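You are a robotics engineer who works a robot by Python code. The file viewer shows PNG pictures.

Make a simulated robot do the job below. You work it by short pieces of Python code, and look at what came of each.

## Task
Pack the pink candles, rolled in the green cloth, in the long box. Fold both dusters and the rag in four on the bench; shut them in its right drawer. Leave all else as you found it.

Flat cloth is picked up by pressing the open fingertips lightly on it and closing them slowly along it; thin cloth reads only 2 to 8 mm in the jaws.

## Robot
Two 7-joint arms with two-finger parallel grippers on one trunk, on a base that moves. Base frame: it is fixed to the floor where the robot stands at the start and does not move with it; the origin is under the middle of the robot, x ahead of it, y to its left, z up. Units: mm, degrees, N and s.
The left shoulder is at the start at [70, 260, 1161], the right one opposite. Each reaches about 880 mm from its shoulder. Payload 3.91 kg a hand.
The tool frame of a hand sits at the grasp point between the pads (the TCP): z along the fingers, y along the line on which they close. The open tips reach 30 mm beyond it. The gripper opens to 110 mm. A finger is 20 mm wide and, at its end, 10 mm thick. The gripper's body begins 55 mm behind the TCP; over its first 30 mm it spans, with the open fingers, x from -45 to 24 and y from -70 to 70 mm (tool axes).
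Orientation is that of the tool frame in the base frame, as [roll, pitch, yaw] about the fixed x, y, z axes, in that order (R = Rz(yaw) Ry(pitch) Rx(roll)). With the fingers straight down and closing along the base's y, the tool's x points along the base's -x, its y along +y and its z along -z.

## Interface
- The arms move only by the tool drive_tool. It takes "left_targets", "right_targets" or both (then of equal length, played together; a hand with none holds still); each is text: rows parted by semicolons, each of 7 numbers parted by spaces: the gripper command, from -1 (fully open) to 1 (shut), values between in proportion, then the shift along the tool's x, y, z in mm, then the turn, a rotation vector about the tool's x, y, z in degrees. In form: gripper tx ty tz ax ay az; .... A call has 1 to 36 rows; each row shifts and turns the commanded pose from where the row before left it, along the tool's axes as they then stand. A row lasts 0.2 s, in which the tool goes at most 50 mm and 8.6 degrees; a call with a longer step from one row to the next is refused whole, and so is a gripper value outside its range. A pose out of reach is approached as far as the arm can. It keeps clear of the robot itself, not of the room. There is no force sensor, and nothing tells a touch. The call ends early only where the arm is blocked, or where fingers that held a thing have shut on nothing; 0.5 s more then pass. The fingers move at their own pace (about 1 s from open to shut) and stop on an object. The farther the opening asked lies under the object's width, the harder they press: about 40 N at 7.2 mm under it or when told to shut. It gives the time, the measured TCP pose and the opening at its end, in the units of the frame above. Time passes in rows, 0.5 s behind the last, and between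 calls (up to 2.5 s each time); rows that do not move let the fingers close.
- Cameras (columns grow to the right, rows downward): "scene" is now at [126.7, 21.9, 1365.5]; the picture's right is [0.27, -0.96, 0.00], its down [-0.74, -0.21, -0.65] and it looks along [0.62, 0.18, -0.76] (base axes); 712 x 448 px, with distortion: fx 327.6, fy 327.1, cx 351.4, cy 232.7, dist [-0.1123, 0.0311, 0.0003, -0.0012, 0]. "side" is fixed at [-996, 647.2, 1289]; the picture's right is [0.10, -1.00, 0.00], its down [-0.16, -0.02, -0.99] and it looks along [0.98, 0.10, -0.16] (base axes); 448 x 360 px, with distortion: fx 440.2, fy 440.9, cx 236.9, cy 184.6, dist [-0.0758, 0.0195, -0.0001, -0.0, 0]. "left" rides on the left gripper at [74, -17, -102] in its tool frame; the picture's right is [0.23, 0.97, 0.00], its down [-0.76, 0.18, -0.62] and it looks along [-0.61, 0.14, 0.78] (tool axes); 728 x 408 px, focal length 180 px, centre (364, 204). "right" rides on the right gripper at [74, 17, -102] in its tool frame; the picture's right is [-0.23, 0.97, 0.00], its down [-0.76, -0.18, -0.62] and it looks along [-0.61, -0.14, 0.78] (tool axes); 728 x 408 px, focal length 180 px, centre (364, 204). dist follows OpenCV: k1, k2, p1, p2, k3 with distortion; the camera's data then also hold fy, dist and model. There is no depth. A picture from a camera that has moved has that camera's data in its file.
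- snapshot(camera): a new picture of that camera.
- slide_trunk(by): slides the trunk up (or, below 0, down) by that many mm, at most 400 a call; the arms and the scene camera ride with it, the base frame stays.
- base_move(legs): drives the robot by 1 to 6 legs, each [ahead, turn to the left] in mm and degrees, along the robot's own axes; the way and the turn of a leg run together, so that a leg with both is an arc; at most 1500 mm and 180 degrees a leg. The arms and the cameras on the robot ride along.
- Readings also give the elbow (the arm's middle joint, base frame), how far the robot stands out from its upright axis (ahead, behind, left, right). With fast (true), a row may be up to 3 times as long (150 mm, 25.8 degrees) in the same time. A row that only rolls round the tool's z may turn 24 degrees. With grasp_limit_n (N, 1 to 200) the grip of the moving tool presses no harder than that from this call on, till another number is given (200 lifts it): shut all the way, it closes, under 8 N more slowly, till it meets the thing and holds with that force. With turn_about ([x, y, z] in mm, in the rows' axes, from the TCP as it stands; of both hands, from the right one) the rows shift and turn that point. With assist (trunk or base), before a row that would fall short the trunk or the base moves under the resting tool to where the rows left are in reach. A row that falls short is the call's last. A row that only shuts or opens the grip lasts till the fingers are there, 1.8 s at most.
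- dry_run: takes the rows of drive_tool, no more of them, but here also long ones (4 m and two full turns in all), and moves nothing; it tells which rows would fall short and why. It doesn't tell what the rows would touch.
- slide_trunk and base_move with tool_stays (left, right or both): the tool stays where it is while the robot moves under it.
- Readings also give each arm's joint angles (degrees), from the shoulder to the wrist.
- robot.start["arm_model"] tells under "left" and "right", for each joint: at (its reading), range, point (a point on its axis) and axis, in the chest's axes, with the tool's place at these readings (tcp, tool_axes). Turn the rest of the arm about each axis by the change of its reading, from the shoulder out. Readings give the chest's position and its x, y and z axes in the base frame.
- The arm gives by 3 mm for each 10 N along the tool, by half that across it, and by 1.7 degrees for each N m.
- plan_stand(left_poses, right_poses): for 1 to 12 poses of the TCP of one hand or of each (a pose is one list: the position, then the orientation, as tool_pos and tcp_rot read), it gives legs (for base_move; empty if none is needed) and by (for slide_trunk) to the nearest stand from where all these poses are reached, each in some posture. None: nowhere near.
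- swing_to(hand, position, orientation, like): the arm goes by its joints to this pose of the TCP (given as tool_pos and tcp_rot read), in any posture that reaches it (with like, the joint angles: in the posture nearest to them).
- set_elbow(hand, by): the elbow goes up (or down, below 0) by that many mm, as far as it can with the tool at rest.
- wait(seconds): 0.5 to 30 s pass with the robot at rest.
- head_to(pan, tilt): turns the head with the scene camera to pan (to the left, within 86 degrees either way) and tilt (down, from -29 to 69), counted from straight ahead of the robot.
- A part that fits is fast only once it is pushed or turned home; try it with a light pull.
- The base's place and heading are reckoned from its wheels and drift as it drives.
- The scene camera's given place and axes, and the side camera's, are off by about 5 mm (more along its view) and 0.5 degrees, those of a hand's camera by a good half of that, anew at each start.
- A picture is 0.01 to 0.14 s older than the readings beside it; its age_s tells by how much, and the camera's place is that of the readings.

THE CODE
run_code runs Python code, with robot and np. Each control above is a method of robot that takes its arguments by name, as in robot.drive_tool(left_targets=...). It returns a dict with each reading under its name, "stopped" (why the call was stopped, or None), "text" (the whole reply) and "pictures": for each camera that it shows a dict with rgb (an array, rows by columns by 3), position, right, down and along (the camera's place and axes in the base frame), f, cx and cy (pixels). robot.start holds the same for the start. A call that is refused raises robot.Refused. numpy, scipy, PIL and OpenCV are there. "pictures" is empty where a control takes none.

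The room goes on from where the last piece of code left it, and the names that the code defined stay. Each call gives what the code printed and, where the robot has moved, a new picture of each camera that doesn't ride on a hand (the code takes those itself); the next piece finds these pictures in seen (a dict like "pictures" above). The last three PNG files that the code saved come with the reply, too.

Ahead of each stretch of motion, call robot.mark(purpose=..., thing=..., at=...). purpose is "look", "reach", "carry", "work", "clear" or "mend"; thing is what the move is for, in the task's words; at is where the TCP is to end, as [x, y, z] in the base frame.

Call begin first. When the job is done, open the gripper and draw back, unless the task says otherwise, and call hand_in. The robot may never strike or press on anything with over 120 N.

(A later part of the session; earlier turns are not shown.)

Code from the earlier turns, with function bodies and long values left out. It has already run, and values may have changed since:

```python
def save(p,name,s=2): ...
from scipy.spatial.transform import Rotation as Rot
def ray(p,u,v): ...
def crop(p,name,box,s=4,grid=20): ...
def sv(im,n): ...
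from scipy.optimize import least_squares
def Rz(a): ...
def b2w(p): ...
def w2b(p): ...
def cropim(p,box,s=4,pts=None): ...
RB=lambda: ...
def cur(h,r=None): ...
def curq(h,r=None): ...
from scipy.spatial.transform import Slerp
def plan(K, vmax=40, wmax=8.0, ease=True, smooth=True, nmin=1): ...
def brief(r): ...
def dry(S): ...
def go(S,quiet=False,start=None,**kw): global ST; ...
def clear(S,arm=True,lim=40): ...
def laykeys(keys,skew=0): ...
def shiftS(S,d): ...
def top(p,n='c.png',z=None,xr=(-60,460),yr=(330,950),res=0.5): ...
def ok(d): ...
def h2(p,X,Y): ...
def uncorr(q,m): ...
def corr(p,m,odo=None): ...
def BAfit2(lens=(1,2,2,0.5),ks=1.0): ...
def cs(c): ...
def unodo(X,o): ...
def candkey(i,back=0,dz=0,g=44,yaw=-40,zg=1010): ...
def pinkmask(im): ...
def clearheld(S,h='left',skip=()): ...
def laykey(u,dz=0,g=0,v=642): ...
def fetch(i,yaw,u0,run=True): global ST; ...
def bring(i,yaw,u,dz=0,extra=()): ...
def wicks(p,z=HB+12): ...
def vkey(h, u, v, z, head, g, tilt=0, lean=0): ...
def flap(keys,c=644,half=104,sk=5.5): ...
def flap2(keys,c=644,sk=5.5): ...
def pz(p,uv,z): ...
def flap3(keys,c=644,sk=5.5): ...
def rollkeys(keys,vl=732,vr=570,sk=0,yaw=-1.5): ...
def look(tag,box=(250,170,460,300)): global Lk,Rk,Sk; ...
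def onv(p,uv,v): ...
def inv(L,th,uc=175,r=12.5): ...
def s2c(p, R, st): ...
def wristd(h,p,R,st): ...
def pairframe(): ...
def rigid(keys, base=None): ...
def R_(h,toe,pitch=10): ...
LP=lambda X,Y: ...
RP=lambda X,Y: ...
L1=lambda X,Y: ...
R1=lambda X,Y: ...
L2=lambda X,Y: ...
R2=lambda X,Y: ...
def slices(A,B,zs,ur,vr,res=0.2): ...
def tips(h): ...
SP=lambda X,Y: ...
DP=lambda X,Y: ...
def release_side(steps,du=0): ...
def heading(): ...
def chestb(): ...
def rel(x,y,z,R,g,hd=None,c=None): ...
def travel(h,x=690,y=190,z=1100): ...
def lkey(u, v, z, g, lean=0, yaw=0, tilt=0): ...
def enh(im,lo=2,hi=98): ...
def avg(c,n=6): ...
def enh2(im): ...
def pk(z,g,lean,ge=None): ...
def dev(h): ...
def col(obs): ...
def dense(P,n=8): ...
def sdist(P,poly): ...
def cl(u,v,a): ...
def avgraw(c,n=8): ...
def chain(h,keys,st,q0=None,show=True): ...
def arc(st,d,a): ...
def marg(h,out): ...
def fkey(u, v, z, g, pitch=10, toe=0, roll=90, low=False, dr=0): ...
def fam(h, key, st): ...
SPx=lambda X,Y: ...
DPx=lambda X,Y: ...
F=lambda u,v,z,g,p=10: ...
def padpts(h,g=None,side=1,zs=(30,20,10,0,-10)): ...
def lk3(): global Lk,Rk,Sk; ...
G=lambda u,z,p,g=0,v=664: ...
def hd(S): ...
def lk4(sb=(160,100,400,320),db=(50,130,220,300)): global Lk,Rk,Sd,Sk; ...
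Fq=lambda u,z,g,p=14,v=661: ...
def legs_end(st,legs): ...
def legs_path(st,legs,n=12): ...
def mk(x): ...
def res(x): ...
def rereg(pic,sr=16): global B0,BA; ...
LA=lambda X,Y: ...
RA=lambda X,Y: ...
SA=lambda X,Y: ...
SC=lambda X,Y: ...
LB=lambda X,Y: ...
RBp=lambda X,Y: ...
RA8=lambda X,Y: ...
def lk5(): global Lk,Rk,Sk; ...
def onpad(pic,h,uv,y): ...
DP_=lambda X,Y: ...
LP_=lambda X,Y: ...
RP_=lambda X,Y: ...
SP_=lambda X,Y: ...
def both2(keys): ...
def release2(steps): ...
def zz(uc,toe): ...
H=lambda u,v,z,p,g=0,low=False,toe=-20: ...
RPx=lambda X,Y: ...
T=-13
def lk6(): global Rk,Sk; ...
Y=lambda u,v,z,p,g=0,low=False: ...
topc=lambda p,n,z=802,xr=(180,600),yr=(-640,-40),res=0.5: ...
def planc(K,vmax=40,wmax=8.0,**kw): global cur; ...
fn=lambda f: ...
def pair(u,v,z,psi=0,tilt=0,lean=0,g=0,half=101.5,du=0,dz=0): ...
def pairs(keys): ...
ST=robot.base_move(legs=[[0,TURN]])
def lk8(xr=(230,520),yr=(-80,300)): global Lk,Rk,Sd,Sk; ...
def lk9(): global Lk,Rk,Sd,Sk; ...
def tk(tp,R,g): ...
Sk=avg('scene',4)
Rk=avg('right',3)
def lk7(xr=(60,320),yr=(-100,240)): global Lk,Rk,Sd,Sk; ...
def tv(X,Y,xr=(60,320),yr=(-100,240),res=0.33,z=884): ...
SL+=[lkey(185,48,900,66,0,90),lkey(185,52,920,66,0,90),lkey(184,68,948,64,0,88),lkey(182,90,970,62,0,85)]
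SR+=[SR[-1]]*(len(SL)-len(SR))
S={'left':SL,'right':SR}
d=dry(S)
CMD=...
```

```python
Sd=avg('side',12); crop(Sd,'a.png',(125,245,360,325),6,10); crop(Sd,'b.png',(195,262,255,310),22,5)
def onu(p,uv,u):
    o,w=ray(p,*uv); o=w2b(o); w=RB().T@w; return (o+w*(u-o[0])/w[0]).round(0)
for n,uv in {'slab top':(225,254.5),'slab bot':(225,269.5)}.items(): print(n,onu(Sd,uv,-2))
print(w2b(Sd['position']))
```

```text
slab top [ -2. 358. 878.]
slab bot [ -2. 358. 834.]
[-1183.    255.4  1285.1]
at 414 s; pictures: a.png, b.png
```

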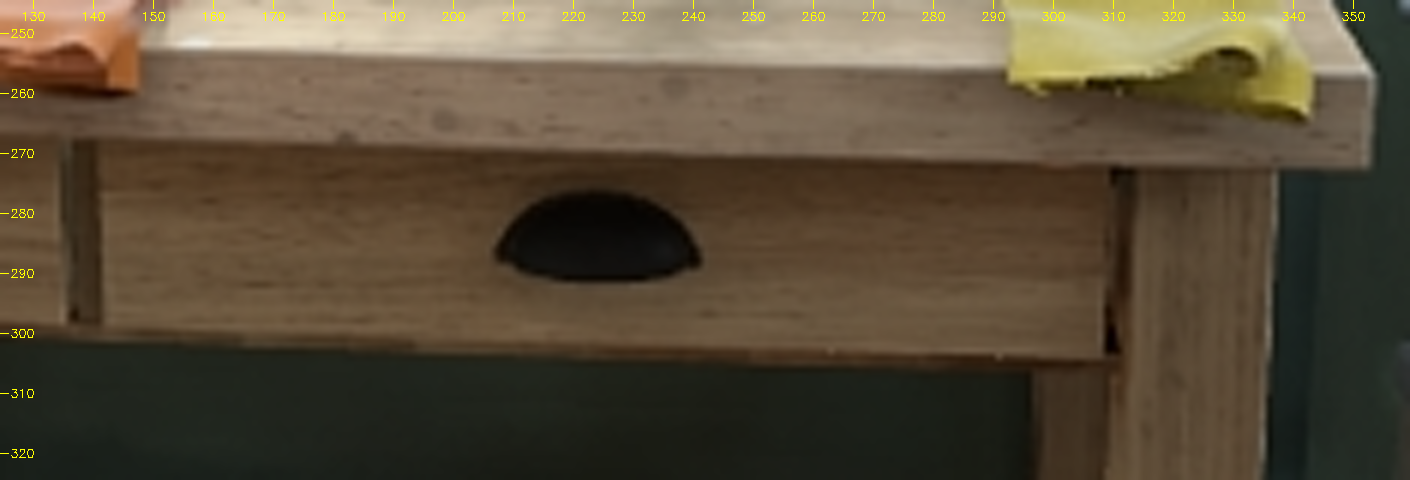

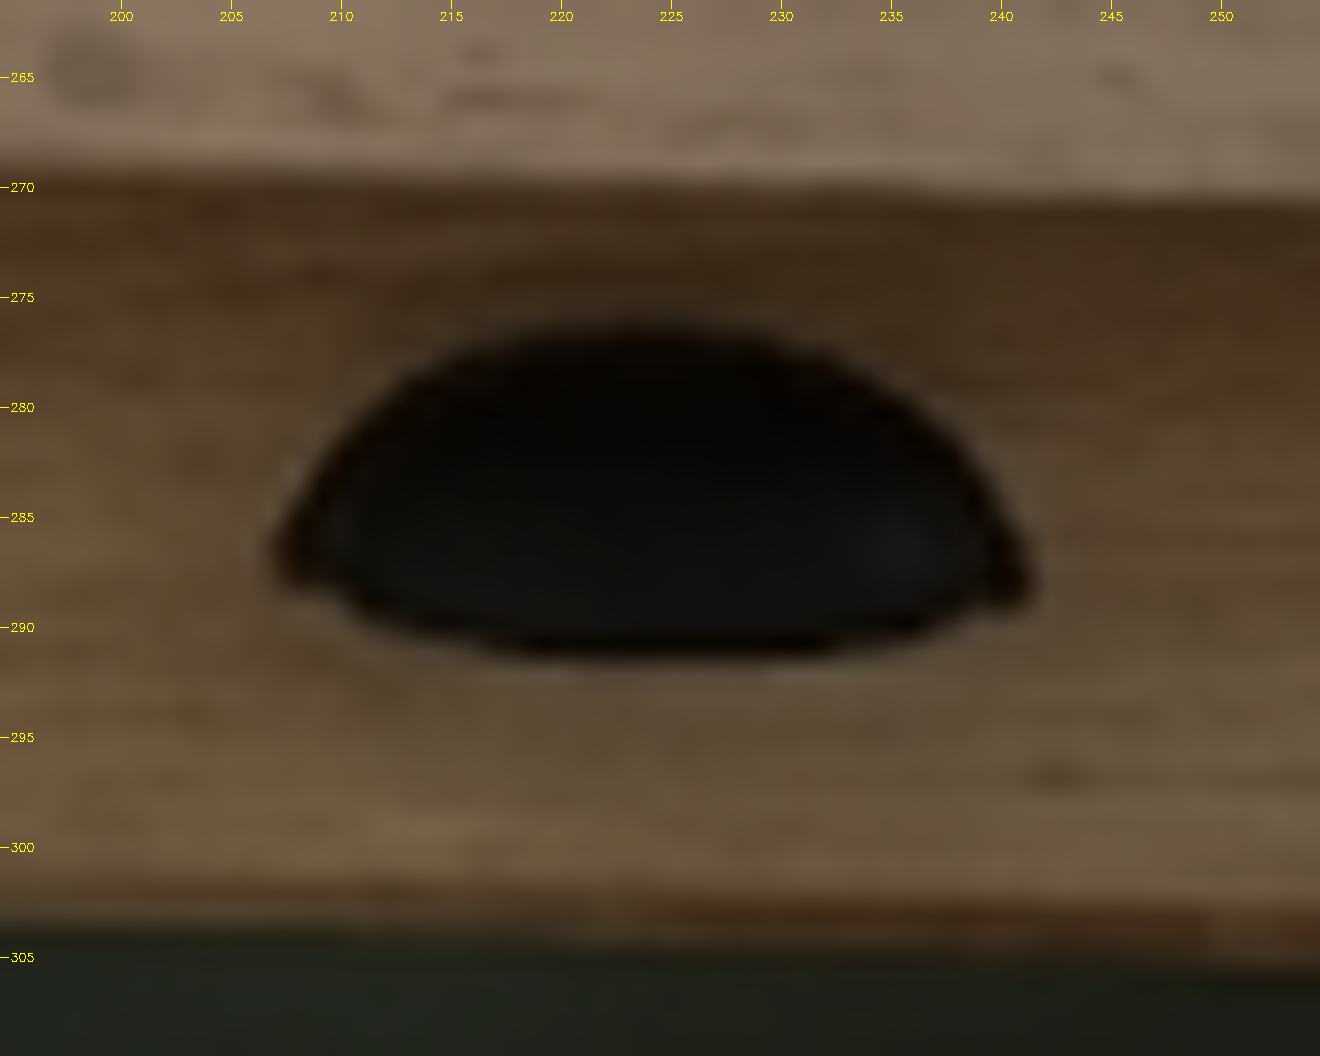

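```python
for u in (25,38):
    print(u,{n:onu(Sd,uv,u)[1:].tolist() for n,uv in {'cupL':(207,288),'cupR':(241.5,289),'top':(224,276.4),'drL':(141,298.5),'drR':(308.5,303.5),'drbot':(224,302.3),'rail':(224,304.5)}.items()})
print([onu(Sd,(224.5,291.5),u).tolist() for u in (0,5,10,15)])
def FL(u,v,z,g,p=0,toe=-20,low=False): return fkey(u,v,z,g,p,toe,-90,low,0)
def FR(u,v,z,g,p=0,toe=20,low=False): return fkey(u,v,z,g,p,toe,90,low,0)
print(FL(0,0,0,0)[1].round(2),FR(0,0,0,0)[1].round(2))
qL=np.array([58,35,-121,101,33,4,-38.]); qR=curq('right')
for cu,cz in ((-560,1210),(-560,1150),(-620,1150),(-620,1100)):
    st=(cu,365,cz,0); print('==',st)
    for toe in (-15,-25):
      for p in (0,-15):
        o=chain('left',[FL(-60,362,783,50,p,toe),FL(35,362,783,50,p,toe),FL(-120,362,783,50,p,toe),FL(-280,362,783,50,p,toe)],st,q0=qL,show=False)
        print(toe,p,marg('left',o),o[1][0].round(),o[-1][0].round(),'elb',o[-1][2][3].round(),'wr',o[-1][2][5].round())
```

```text
25 {'cupL': [413.0, 764.0], 'cupR': [312.0, 764.0], 'top': [363.0, 802.0], 'drL': [612.0, 724.0], 'drR': [116.0, 725.0], 'drbot': [363.0, 721.0], 'rail': [363.0, 714.0]}
38 {'cupL': [415.0, 759.0], 'cupR': [312.0, 759.0], 'top': [364.0, 797.0], 'drL': [616.0, 718.0], 'drR': [114.0, 719.0], 'drbot': [364.0, 715.0], 'rail': [364.0, 708.0]}
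[[0.0, 360.0, 766.0], [5.0, 360.0, 764.0], [10.0, 360.0, 762.0], [15.0, 361.0, 759.0]]
[[ 0.3 -0.   0.9]
 [ 0.9 -0.  -0.3]
 [ 0.   1.   0. ]] [[ 0.3  0.   0.9]
 [-0.9 -0.   0.3]
 [ 0.  -1.   0. ]]
== (-560, 365, 1210, 0)
-15 0 (11, np.float64(0.0)) [ 27.   8. -87.  72.  61. -16. -57.] [-12.  11. -88.  99.  73.  12. -91.] elb [-566.  669.  841.] wr [-493.  419.  783.]
-15 -15 (11, np.float64(0.0)) [ 23.  -1. -79.  51.  65.  10. -53.] [-13.   8. -83.  84.  73.  31. -82.] elb [-569.  647.  839.] wr [-485.  419.  728.]
-25 0 (11, np.float64(0.0)) [ 35.  14. -99.  75.  58. -16. -46.] [ -3.  18. -98. 103.  73.   7. -87.] elb [-514.  713.  842.] wr [-479.  455.  783.]
-25 -15 (11, np.float64(0.0)) [ 28.   6. -91.  55.  64.   6. -47.] [ -5.  15. -94.  89.  73.  24. -82.] elb [-522.  695.  838.] wr [-473.  455.  731.]
== (-560, 365, 1150, 0)
-15 0 (11, np.float64(0.0)) [ 29.  11. -84.  86.  61. -22. -67.] [ -12.   12.  -90.  113.   73.    9. -104.] elb [-569.  675.  782.] wr [-493.  419.  783.]
-15 -15 (11, np.float64(0.0)) [ 26.   6. -82.  71.  65.  -1. -64.] [-10.  12. -89. 100.  73.  25. -95.] elb [-557.  671.  779.] wr [-485.  419.  728.]
-25 0 (11, np.float64(0.0)) [ 39.  17. -98.  88.  58. -24. -53.] [  -3.   19.  -99.  117.   73.    3. -100.] elb [-514.  720.  783.] wr [-479.  455.  783.]
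-25 -15 (11, np.float64(0.0)) [ 33.  13. -94.  74.  63.  -3. -56.] [ -2.  18. -98. 105.  73.  19. -95.] elb [-507.  715.  782.] wr [-473.  455.  731.]
== (-620, 365, 1150, 0)
-15 0 (11, np.float64(0.0)) [ 38.   9. -89.  75.  57. -26. -53.] [  -4.   12.  -88.  112.   73.    0. -100.] elb [-574.  673.  774.] wr [-493.  419.  783.]
-15 -15 (11, np.float64(0.0)) [ 32.   2. -84.  57.  63.  -2. -53.] [ -3.  11. -88.  99.  73.  17. -92.] elb [-567.  669.  773.] wr [-485.  419.  728.]
-25 0 (11, np.float64(0.0)) [ 44.  15. -97.  78.  51. -22. -42.] [  6.  19. -98. 116.  73.  -5. -95.] elb [-519.  719.  784.] wr [-479.  455.  783.]
-25 -15 (11, np.float64(0.0)) [ 39.   9. -95.  60.  60.  -3. -45.] [  6.  18. -98. 103.  73.  12. -90.] elb [-516.  713.  782.] wr [-473.  455.  731.]
== (-620, 365, 1100, 0)
-15 0 (11, np.float64(0.0)) [ 39.  11. -85.  85.  56. -31. -61.] [  -5.   11.  -88.  122.   73.   -2. -112.] elb [-579.  665.  724.] wr [-493.  419.  783.]
-15 -15 (11, np.float64(0.0)) [ 35.   7. -84.  71.  62.  -9. -60.] [  -1.   12.  -90.  111.   73.   13. -102.] elb [-558.  676.  724.] wr [-485.  419.  728.]
-25 0 (11, np.float64(0.0)) [ 48.  18. -96.  87.  50. -29. -46.] [   5.   18.  -97.  126.   73.   -8. -106.] elb [-523.  714.  732.] wr [-479.  455.  783.]
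-25 -15 (11, np.float64(0.0)) [ 43.  13. -96.  74.  60. -10. -50.] [   8.   19. -100.  115.   73.    8. -100.] elb [-506.  720.  735.] wr [-473.  455.  731.]
at 414 s; pictures: none, as the robot has not moved
```

```python
def seqL(toe): return [FL(-80,363,790,50,0,-20),FL(29,363,781,50,-8,-15),FL(-140,363,781,50,-8,-20),FL(-290,363,781,50,-8,-20),FL(-325,363,781,56,-8,-22),FL(-320,520,900,50,10,-22),FL(-120,658,900,44,12,toe),FL(-6,658,870,40,10,toe),FL(-60,650,940,0,25,toe),FL(-90,530,900,0,55,toe),FL(-60,525,850,0,60,toe),FL(-135,525,755,0,66,toe),FL(-160,525,880,20,66,toe)]
def seqR(toe,t2=-13): return [FR(-60,150,1050,0,30,t2),FR(-80,340,950,0,50,t2),FR(-60,363,850,0,60,t2),FR(-135,363,755,0,66,t2),FR(-160,363,880,20,66,t2),FR(-130,180,920,44,30,toe),FR(-6,104,870,40,10,toe),FR(-60,110,940,0,25,toe),FR(-90,200,900,0,55,toe),FR(-60,205,850,0,60,toe),FR(-135,205,755,0,66,toe),FR(-160,205,880,20,66,toe)]
for cu,cz in ((-560,1240),(-590,1240),(-590,1200)):
    st=(cu,365,cz,0); print('==',st)
    for toe in (15,25):
        o=chain('left',seqL(-toe),st,q0=qL,show=False); print('L',toe,marg('left',o),np.min([x[0] for x in o],0).round(),np.max([x[0] for x in o],0).round())
        o=chain('right',seqR(toe),st,q0=qR,show=False); print('R',toe,marg('right',o),np.min([x[0] for x in o],0).round(),np.max([x[0] for x in o],0).round())
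st=(-590,365,1220,0)
o=chain('right',seqR(18),st,q0=qR); o=chain('left',seqL(-18),st,q0=qL)
```

```text
== (-560, 365, 1240, 0)
L 15 (3, np.float64(0.0)) [ -19.    1. -129.   50.  -57.  -53.  -99.] [ 96.  68. -72. 141.  73.  26.  93.]
R 15 (0, np.float64(29.4)) [ -14.  -13. -142.   98.  -10. -115. -134.] [102.  45.  -7. 144.  50. -18.  -3.]
L 25 (4, np.float64(0.0)) [-19.   1. -99.  50. -49. -44. -99.] [ 72.  73. -70. 140.  73.  26.  64.]
R 25 (0, np.float64(29.4)) [   3.    1. -142.   98.  -62. -115.  -44.] [102.  64. -46. 144.  50.  -9.  66.]
== (-590, 365, 1240, 0)
L 15 (4, np.float64(0.0)) [ -14.   -2. -108.   41.  -63.  -49.  -97.] [ 84.  66. -72. 140.  73.  23.  87.]
R 15 (0, np.float64(25.0)) [  -5.   -1. -115.   94.  -74. -115.  -59.] [ 86.  49. -26. 141.  36. -18.  88.]
L 25 (4, np.float64(0.0)) [ -14.   -2. -102.   41.  -53.  -40.  -97.] [ 68.  71. -71. 140.  73.  23.  61.]
R 25 (0, np.float64(25.0)) [  12.   -1. -115.   94.  -63. -115.  -41.] [ 86.  63. -51. 140.  36.  -9.  62.]
== (-590, 365, 1200, 0)
L 15 (0, np.float64(7.3)) [ -56.    4. -101.   58.  -76.  -48.  -91.] [ 88.  52.  -3. 144.  73.  19.  96.]
R 15 (0, np.float64(35.5)) [   3.   -2. -147.   99.  -74. -115.  -54.] [110.  57. -30. 144.  70. -25.  96.]
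L 25 (0, np.float64(7.3)) [ -56.    4. -100.   58.  -74.  -39.  -91.] [ 63.  55.  -2. 144.  73.  19.  73.]
R 25 (0, np.float64(35.5)) [  18.   -2. -147.   99.  -65. -115.  -38.] [110.  67. -55. 143.  70. -15.  72.]
[ -60.  150. 1050.] q [ 102.   28. -135.  142.   56. -115.  -16.] err 0.0 0.0 elb [-179.  -55. 1267.] wr [-246.  199. 1157.] wr_c [ 344. -166.  -63.]
[-80. 340. 950.] q [  43.    7.  -65.  116.    0. -115.  -26.] err 20.6 8.5 elb [-252.   89.  952.] wr [-215.  364. 1095.] wr_c [ 375.   -1. -125.]
[-60. 363. 850.] q [  38.   -1.  -62.   97.    1. -114.  -30.] err 0.0 0.0 elb [-275.  140.  932.] wr [-167.  412. 1036.] wr_c [ 423.   47. -184.]
[-135.  363.  755.] q [  29.    1.  -68.   97.    2. -109.  -24.] err 0.0 0.0 elb [-325.  124.  895.] wr [-222.  412.  951.] wr_c [ 368.   47. -269.]
[-160.  363.  880.] q [  29.    3.  -62.  116.   -0. -115.  -28.] err 30.3 12.5 elb [-322.  113.  897.] wr [-251.  377. 1046.] wr_c [ 339.   12. -174.]
[-130.  180.  920.] q [  5.  43. -40. 143.   5. -64. -42.] err 0.0 0.0 elb [-471. -138.  933.] wr [-311.  112. 1025.] wr_c [ 279. -253. -195.]
[ -6. 104. 870.] q [  6.  43. -37. 111.  14. -19. -50.] err 0.0 0.0 elb [-465. -139.  934.] wr [-212.   36.  906.] wr_c [ 378. -329. -314.]
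[-60. 110. 940.] q [ 16.  58. -40. 133.  -5. -47. -20.] err 0.0 0.0 elb [-438. -205. 1017.] wr [-250.   42. 1028.] wr_c [ 340. -323. -192.]
[-90. 200. 900.] q [ 65.  43. -74. 131. -73. -45.  67.] err 0.0 0.0 elb [-247. -131. 1102.] wr [-210.  132. 1071.] wr_c [ 380. -233. -149.]
[-60. 205. 850.] q [ 60.  41. -73. 118. -63. -41.  52.] err 0.0 0.0 elb [-252. -123. 1076.] wr [-165.  137. 1031.] wr_c [ 425. -228. -189.]
[-135.  205.  755.] q [ 47.  43. -78. 118. -51. -46.  42.] err 0.0 0.0 elb [-298. -131. 1022.] wr [-220.  137.  946.] wr_c [ 370. -228. -274.]
[-160.  205.  880.] q [ 76.  41. -91. 138. -72. -39.  85.] err 0.0 0.0 elb [-224. -120. 1144.] wr [-245.  137. 1071.] wr_c [ 345. -228. -149.]
[-80. 363. 790.] q [  26.   13. -101.   84.   72.  -17.  -62.] err 0.0 0.0 elb [-360.  680.  880.] wr [-287.  438.  790.] wr_c [ 303.   73. -430.]
[ 29. 363. 781.] q [ 29.   1. -91.  50.  66.  -6. -45.] err 0.0 0.0 elb [-335.  601.  889.] wr [-181.  420.  751.] wr_c [ 409.   55. -469.]
[-140.  363.  781.] q [ 14.  11. -94.  81.  73.   1. -68.] err 0.0 0.0 elb [-430.  670.  854.] wr [-345.  438.  752.] wr_c [ 245.   73. -468.]
[-290.  363.  781.] q [ -6.  13. -90.  90.  73.  17. -82.] err 0.0 0.0 elb [-558.  680.  846.] wr [-495.  438.  752.] wr_c [  95.   73. -468.]
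[-325.  363.  781.] q [ -9.  14. -91.  91.  72.  21. -84.] err 0.0 0.0 elb [-581.  689.  851.] wr [-527.  445.  753.] wr_c [  63.   80. -467.]
[-320.  520.  900.] q [ -27.   42.  -71.  144.   54.   -2. -100.] err 0.0 0.0 elb [-648.  858.  949.] wr [-521.  602.  935.] wr_c [  69.  237. -285.]
[-120.  658.  900.] q [ -0.  63. -56. 130.  39. -21. -51.] err 0.0 0.0 elb [-503.  950. 1025.] wr [-325.  726.  943.] wr_c [ 265.  361. -277.]
[ -6. 658. 870.] q [ 15.  53. -54. 109.  25. -17. -41.] err 0.0 0.0 elb [-439.  914.  987.] wr [-212.  726.  906.] wr_c [ 378.  361. -314.]
[-60. 650. 940.] q [ 24.  67. -55. 132.   4. -41. -17.] err 0.0 0.0 elb [-434.  964. 1073.] wr [-250.  718. 1028.] wr_c [ 340.  353. -192.]
[-90. 530. 900.] q [ 69.  44. -79. 131. -69. -45.  67.] err 0.0 0.0 elb [-243.  864. 1118.] wr [-210.  598. 1071.] wr_c [ 380.  233. -149.]
[-60. 525. 850.] q [ 64.  42. -79. 118. -59. -40.  53.] err 0.0 0.0 elb [-247.  855. 1091.] wr [-165.  593. 1031.] wr_c [ 425.  228. -189.]
[-135.  525.  755.] q [ 51.  43. -83. 118. -47. -45.  43.] err 0.0 0.0 elb [-288.  862. 1036.] wr [-220.  593.  946.] wr_c [ 370.  228. -274.]
[-160.  525.  880.] q [ 77.  41. -92. 138. -71. -39.  85.] err 0.0 0.0 elb [-223.  850. 1148.] wr [-245.  593. 1071.] wr_c [ 345.  228. -149.]
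at 414 s; pictures: none, as the robot has not moved
```

```python
c0=chestb(); h0=heading()
def oldray(uv):
    o,w=ray(Sk,*uv); o=w2b(o); w=RB().T@w; A=Rz(-14.2-h0); cc=np.array([c0[0],c0[1],0])
    return A@(o-cc)+cc+[0,0,4.5],A@w
o,w=oldray((545,350)); print('foot',(o-w*o[2]/w[2]).round())
for uv in ((660,268),(700,257),(690,305),(670,285)):
    o,w=oldray(uv); print(uv,[(o+w*(z-o[2])/w[2]).round().tolist() for z in (450,600,750,900)])
print([k for k in ST if 'stand' in k or 'reach' in k or 'out' in k]); print(ST['text'][-900:])
st0=(c0[0],c0[1],c0[2],h0)
def solve(tg,d1=-60,d3=-60):
    f=lambda x:(np.array(legs_end(st0,[[d1,x[0]],[x[1],0],[d3,x[2]]]))-tg)[[0,1,3]]
    x=least_squares(f,[-60,-400,55]).x; return [[d1,round(x[0],1)],[round(x[1]),0],[d3,round(x[2],1)]]
for d in (-30,-100,-160):
    L=solve(np.array([-575,365,c0[2],0]),d,d); P=legs_path(st0,L); n=np.array([550,380.])/668.5
    print(L,'sack',((P[:,:2]-[-620,-200])@n).min().round(),'leg',np.linalg.norm(P[:,:2]-[40,45],axis=1).min().round())
Lk=avg('left',2); save(Lk,'a.png',2)
```

```text
foot [  -60. -1038.     0.]
(660, 268) [[46.0, -1396.0, 450.0], [17.0, -1208.0, 600.0], [-12.0, -1020.0, 750.0], [-42.0, -832.0, 900.0]]
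(700, 257) [[40.0, -1612.0, 450.0], [12.0, -1393.0, 600.0], [-17.0, -1175.0, 750.0], [-45.0, -957.0, 900.0]]
(690, 305) [[-113.0, -1392.0, 450.0], [-120.0, -1204.0, 600.0], [-127.0, -1017.0, 750.0], [-134.0, -830.0, 900.0]]
(670, 285) [[-25.0, -1379.0, 450.0], [-45.0, -1193.0, 600.0], [-64.0, -1008.0, 750.0], [-83.0, -822.0, 900.0]]
["left joints allow a turn about the tool's z of", "right joints allow a turn about the tool's z of", 'stands out']
time_s: 413.6
left_tool_pos: [369.6, 530.9, 999.5]
left_tcp_rot: [179.7, -0.1, 87.5]
left_finger_gap: 61.8
left_joint angles: [99.0, 7.6, -112.2, 104.2, -67.6, 3.3, 83.7]
left_elbow: [312.0, 742.0, 1354.0]
right_tool_pos: [373.9, 369.2, 888.3]
right_tcp_rot: [-99.7, -2.3, -10.3]
right_finger_gap: 50.6
right_joint angles: [55.3, 40.6, -122.6, 97.9, 34.6, 12.1, -38.5]
right_elbow: [304.0, -38.0, 1119.0]
left joints allow a turn about the tool's z of: [260.0, -90.0]
right joints allow a turn about the tool's z of: [220.0, -140.0]
trunk travel left (down, up): [-816.0, 124.0]
robot x, y, heading: [-83.1, 388.3, 9.6]
stands out: [530.0, 280.0, 350.0, 570.0]
chest position: [-81.0, 390.9, 1305.8]
chest axes: [[0.9866, 0.1634, -0.0005], [-0.1634, 0.9866, 0.0005], [0.0006, -0.0004, 1.0]]
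head pan, tilt: [0.0, 56.0]
[[-30, np.float64(-63.2)], [-447, 0], [-30, np.float64(56.2)]] sack 358.0 leg 327.0
[[-100, np.float64(-72.2)], [-331, 0], [-100, np.float64(65.2)]] sack 337.0 leg 333.0
[[-160, np.float64(-81.9)], [-232, 0], [-160, np.float64(74.9)]] sack 320.0 leg 338.0
at 414 s; pictures: a.png
```

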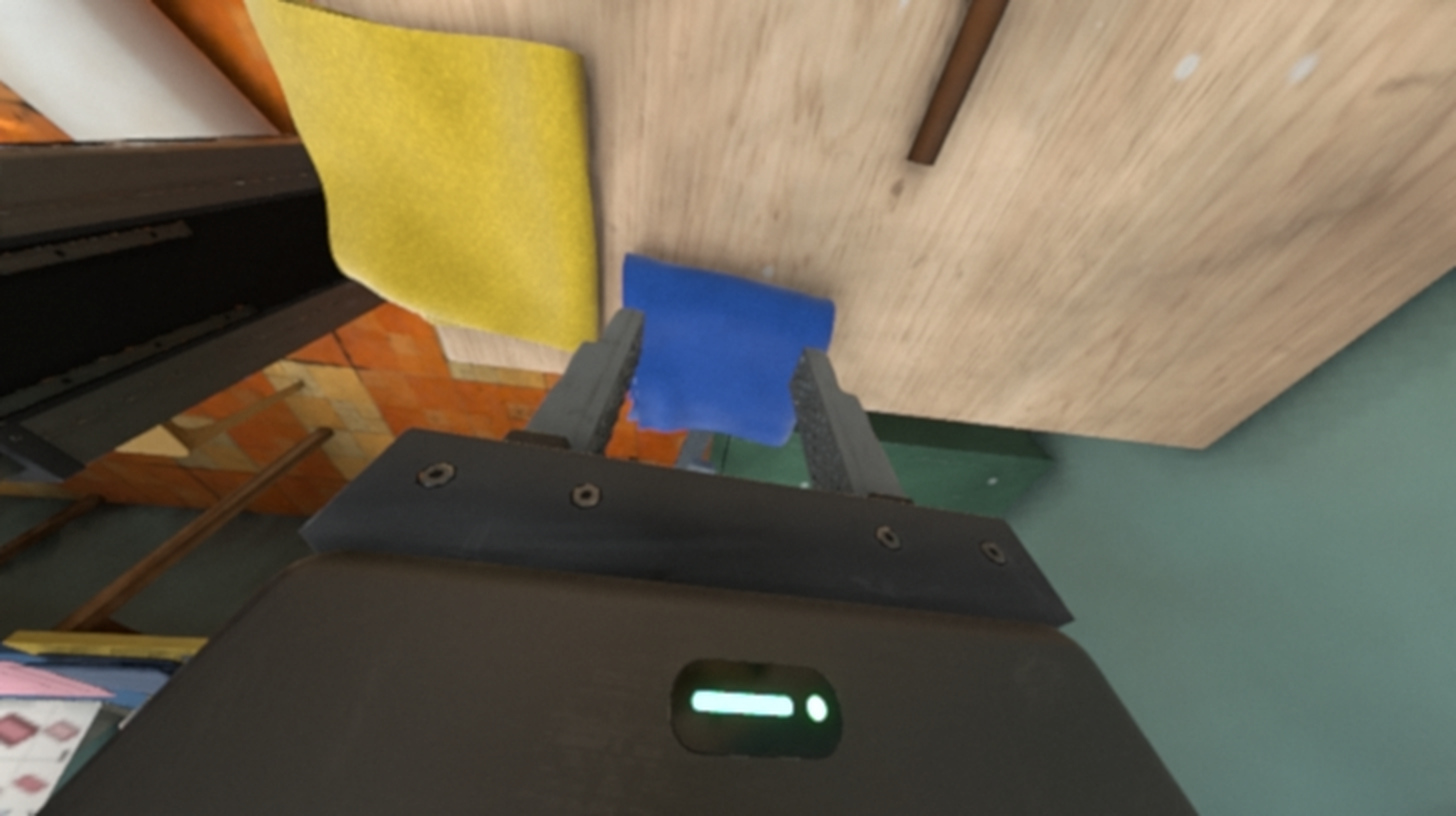

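```python
UC=186
SR=[Y(UC,-28,860,10,50,True),Y(UC,-11,862,8,48,True),Y(UC,-4,864,7,46,True),Y(UC,-4,870,6,38,True),Y(UC,-4.4,876,5,28,True),Y(UC,-4.6,879.5,4,18,True),Y(UC,-4.5,886,3,8),Y(UC,-4.5,886,3,0),Y(UC,-4.5,886,3,0)]
S={'right':SR}; d=dry(S); clear(S,lim=30); hd({'left':[(*cur('left'),62)]*len(SR),'right':SR})
if ok(d['text']):
    robot.mark(purpose='reach',thing='blue rag (folded)',at=b2w(SR[-1][0]).tolist())
    go(S,start=CMD); CMD['right']=S['right'][-1][:2]; dev('right')
    Rk=avg('right',3); Sk=avg('scene',4)
    sv(cropim(Rk,(300,70,450,220),7,padpts('right')),'a.png'); sv(cropim(Sk,(335,220,405,295),14,padpts('right')),'b.png')
```

```text
9 rows: every row is in reach
right {'bench': (1.8, 3)} ikerr 0.0 qmin [  50.   35. -122.   92.   34.   10.  -38.] qmax [  55.   38. -119.   98.   39.   15.  -36.]
hand-hand [110, 97, 92, 95, 99, 104, 109, 112, 112]
left [181.   89.4 999.4] z [   1.    0. -100.] x [  8. 100.   0.] gap 61.8 q [  99.    8. -112.  104.  -68.    3.   84.] elb [ 133.  303. 1353.]
right [178.4 -33.2 888.1] z [22. 97. -5.] x [ 97. -22.   1.] gap 8.8 q [  50.   35. -118.   92.   38.   16.  -37.] elb [  87. -445. 1085.]
t 416.1 stopped None chest [-275.3  -31.4 1305.8]
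right dpos [-0.9  0.5  0.6] drot(bench axes) [0.  0.1 0. ] tip [185.1  -4.  886.6] gap 8.8
at 416 s; pictures: scene, side, a.png, b.png
```

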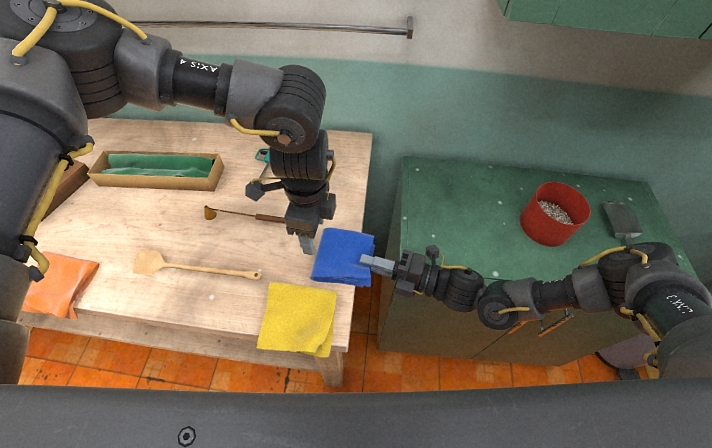

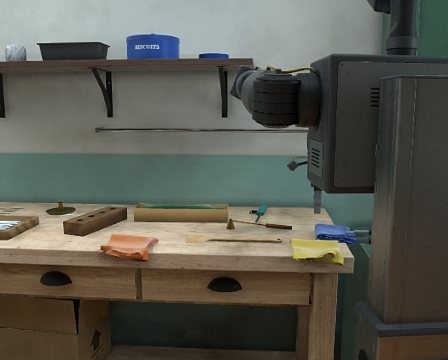

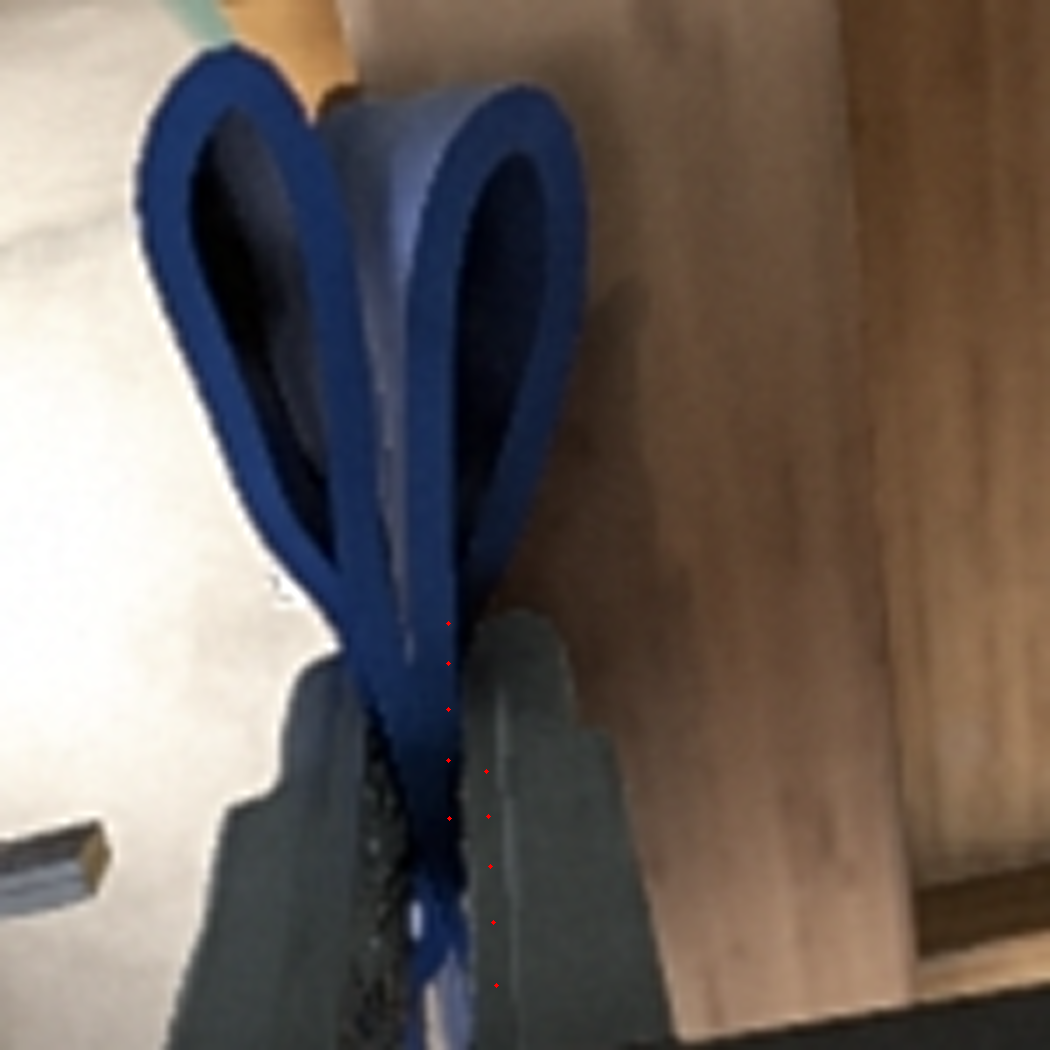

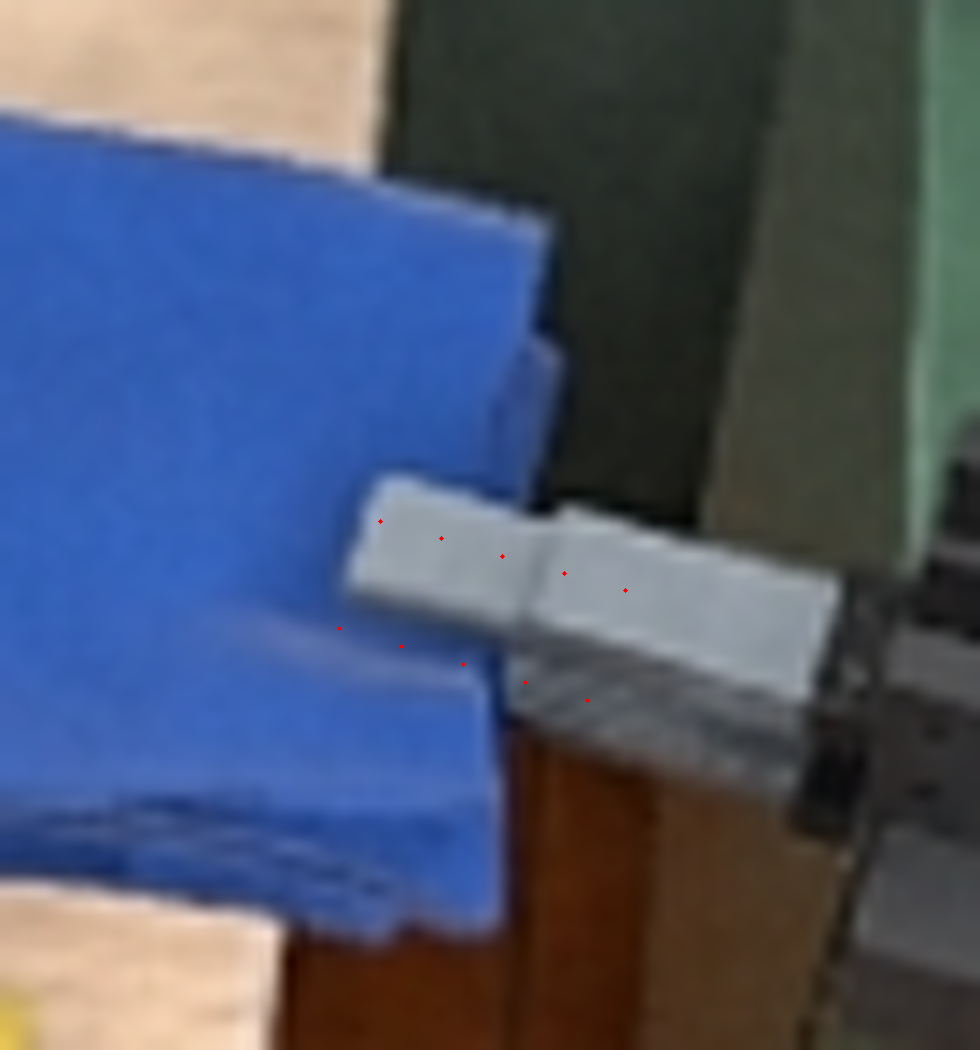

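```python
def relk(k,st):
    # key given for heading 0 and base at the origin -> bench frame at stand st
    return (Rz(st[3])@k[0]+np.array([st[0],st[1],0]),Rz(st[3])@k[1],k[2])
c0=chestb(); st0=(c0[0],c0[1],c0[2],heading()); stF=(-575,365,1245,0)
TL=FL(545,115,1020,56,32,-20); TR=H(450,-125,1060,38,0,False,T)
KR=[Y(186,-8,905,7),Y(187,-26,960,18),Y(186,-55,1025,31),relk(TR,st0)]
pl,Rl=CMD['left']; kl=relk(TL,st0); sl=Slerp([0,1],Rot.from_matrix([Rl,kl[1]]))
KL=[tk([188,100,980],sl(0.1).as_matrix(),60),tk([210,122,998],sl(0.4).as_matrix(),58),tk([238,142,1013],sl(0.78).as_matrix(),56),kl]
S=planc({'left':KL,'right':KR},28,8); d=dry(S); clear(S,lim=60); hd(S)
oL=chain('left',S['left'],st0,show=False); oR=chain('right',S['right'],st0,show=False)
o=chain('left',[relk(FL(545,115,960,56,32,-20),stF),FL(-70,440,900,56,18,-20),FL(-70,375,800,54,2,-20),FL(-30,363,783,52,-6,-16),FL(29,363,781,50,-8,-15),FL(-140,363,781,50,-8,-20),FL(-300,363,781,50,-8,-20)],stF,q0=oL[-1][0]); print(marg('left',o))
o=chain('right',[relk(H(450,-125,1000,38,0,False,T),stF),Y(-150,330,930,45),Y(-170,385,850,50),Y(-170,360,800,45),Y(-170,315,750,38),Y(-170,280,790,42),Y(-160,230,900,45)],stF,q0=oR[-1][0]); print(marg('right',o))
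```

```text
9 rows: every row is in reach
left {} ikerr 0.0 qmin [  72.   10. -114.  108.  -67.  -66.   10.] qmax [ 101.   42. -105.  130.    2.   -1.   88.]
right {'bench': (11.1, 0), 'cab': (47.3, 0)} ikerr 0.0 qmin [  53.   37. -126.   97.  -12.  -16.  -39.] qmax [ 102.   54. -119.  130.   35.   11.  -20.]
hand-hand [117, 120, 130, 143, 152, 162, 180, 207, 220]
[-30. 480. 960.] q [  72.   42. -105.  130.    1.  -66.   11.] err 0.0 0.0 elb [-221.  857. 1145.] wr [-205.  555. 1069.] wr_c [ 370.  190. -176.]
[-70. 440. 900.] q [ 32.  29. -94. 122.  68. -46. -73.] err 0.0 0.0 elb [-322.  782.  952.] wr [-267.  515.  964.] wr_c [ 308.  150. -281.]
[-70. 375. 800.] q [  25.   15. -100.   85.   70.  -17.  -61.] err 0.0 0.0 elb [-353.  690.  903.] wr [-277.  450.  807.] wr_c [ 298.   85. -438.]
[-30. 363. 783.] q [ 23.   5. -95.  61.  72.  -7. -52.] err 0.0 0.0 elb [-357.  625.  896.] wr [-240.  424.  761.] wr_c [ 335.   59. -484.]
[ 29. 363. 781.] q [ 26.  -2. -89.  43.  66.  -1. -42.] err 0.0 0.0 elb [-338.  583.  907.] wr [-181.  420.  751.] wr_c [ 394.   55. -494.]
[-140.  363.  781.] q [ 11.  10. -93.  75.  73.   5. -65.] err 0.0 0.0 elb [-433.  659.  874.] wr [-345.  438.  752.] wr_c [ 230.   73. -493.]
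[-300.  363.  781.] q [-10.  11. -88.  83.  73.  22. -78.] err 0.0 0.0 elb [-568.  667.  873.] wr [-505.  438.  752.] wr_c [  70.   73. -493.]
(11, np.float64(0.0))
[-125.  240. 1000.] q [ 102.   54. -126.  130.  -12.   -5.  -20.] err 0.0 0.0 elb [-264. -187. 1279.] wr [-174.   71. 1132.] wr_c [ 401. -294. -113.]
[-150.  330.  930.] q [  93.   34. -125.  130.  -12.  -26.  -14.] err 0.0 0.0 elb [-177.  -85. 1243.] wr [-199.  178. 1082.] wr_c [ 376. -187. -163.]
[-170.  385.  850.] q [  83.   20. -126.  122.  -12.  -36.  -14.] err 0.0 0.0 elb [-147.   -3. 1182.] wr [-219.  247. 1014.] wr_c [ 356. -118. -231.]
[-170.  360.  800.] q [  73.   27. -128.  116.    2.  -29.  -31.] err 0.0 0.0 elb [-178.  -46. 1125.] wr [-219.  208.  952.] wr_c [ 356. -157. -293.]
[-170.  315.  750.] q [  64.   34. -130.  106.   15.  -13.  -43.] err 0.0 0.0 elb [-220.  -88. 1084.] wr [-219.  146.  882.] wr_c [ 356. -219. -363.]
[-170.  280.  790.] q [  72.   40. -132.  116.    9.  -17.  -41.] err 0.0 0.0 elb [-221. -119. 1131.] wr [-219.  121.  933.] wr_c [ 356. -244. -312.]
[-160.  230.  900.] q [  93.   50. -134.  130.   -5.  -16.  -31.] err 0.0 0.0 elb [-243. -170. 1235.] wr [-209.   78. 1052.] wr_c [ 366. -287. -193.]
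(13, np.float64(0.0))
at 416 s; pictures: scene, side
```

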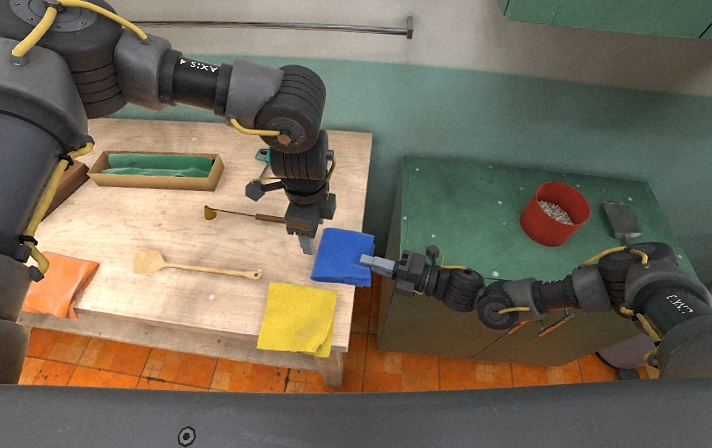

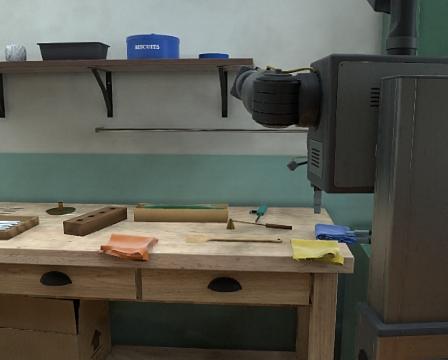

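```python
robot.mark(purpose='carry',thing='blue rag (folded)',at=b2w([-170,295,770]).tolist())
go(S,start=CMD); CMD={h:S[h][-1][:2] for h in S}
Rk=avg('right',2); Sk=avg('scene',3); Sd=avg('side',2)
sv(cropim(Rk,(200,0,560,260),4),'a.png'); crop(Sk,'b.png',(330,150,500,300),6,20)
```

```text
left [ 225.3  157.  1034.5] z [ 83. -24. -50.] x [ 18.  97. -17.] gap 55.9 q [  71.   42. -104.  130.   -0.  -66.   10.] elb [  13.  501. 1200.]
right [ 182.5 -124.4 1078.5] z [ 13.  79. -60.] x [99. -6. 14.] gap 8.6 q [ 100.   55. -123.  130.  -14.   -5.  -20.] elb [  97. -545. 1331.]
t 418.4 stopped None chest [-275.3  -31.2 1305.5]
at 419 s; pictures: scene, side, a.png, b.png
```

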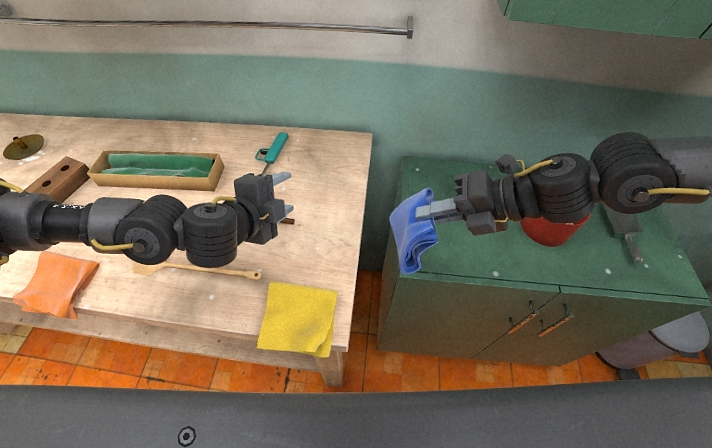

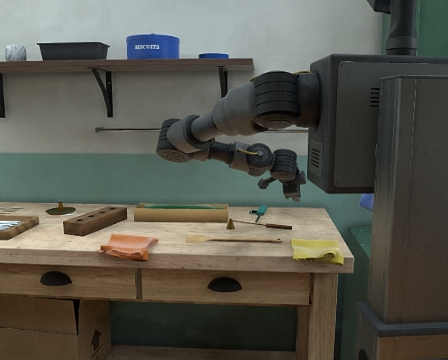

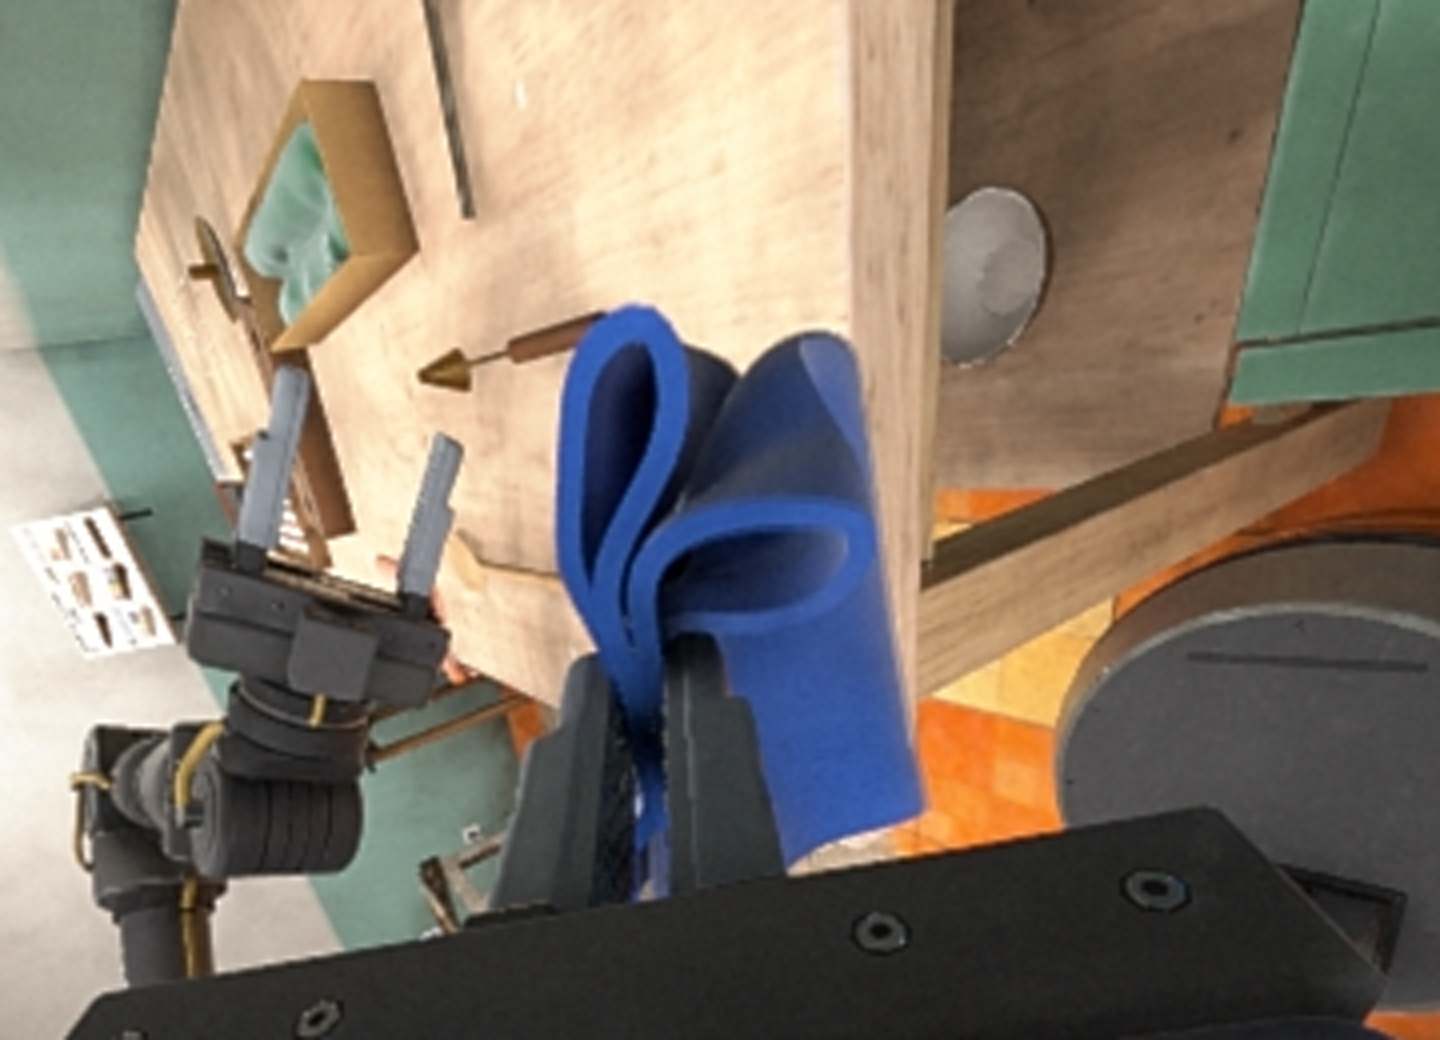

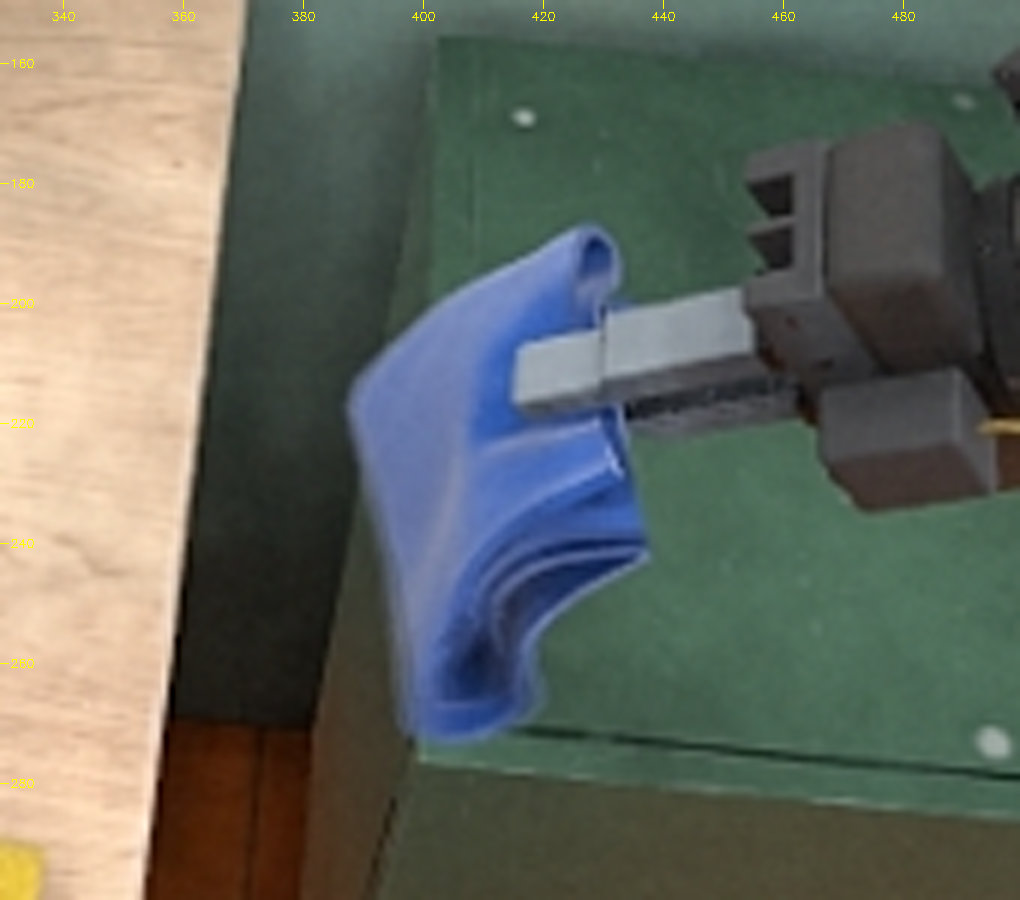

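```python
c0=chestb(); st0=(c0[0],c0[1],c0[2],heading())
L=solve(np.array([-572,365,c0[2],0]),-30,-30); L=[[float(a),float(b)] for a,b in L]; print(L)
ST=robot.base_move(legs=L); print(ST['stopped'],chestb(),heading())
if not ST['stopped']:
    ST=robot.slide_trunk(by=-65); brief(ST)
Sk=avg('scene',5); rereg(Sk,16); save(Sk,'a.png',2)
```

```text
[[-30.0, -63.5], [-445.0, 0.0], [-30.0, 56.5]]
None [-577.   355.8 1305.4] 1.4264470802404352
left [-60.  493.7 971.2] z [ 80. -33. -50.] x [ 27.  95. -18.] gap 55.9 q [  70.   42. -103.  130.    0.  -66.   10.] elb [-240.  859. 1134.]
right [-130.1  218.7 1014.3] z [ 20.  77. -60.] x [ 98. -15.  14.] gap 8.6 q [ 100.   55. -122.  130.  -14.   -4.  -20.] elb [-255. -191. 1267.]
t 428.6 stopped None chest [-577.1  356.3 1241.8]
scene 205 [-1.  -0.7] [1.2 1.2]
fit [ 0.4 -1.5  0.2] 0.49
scene 201 [ 0.1 -0. ] [0.5 0.8]
[192.6 432.6   0. ] 2.5667341179564347 [-576.3  359.7 1241.8] 1.2118950816596876
at 429 s; pictures: scene, side, a.png
```

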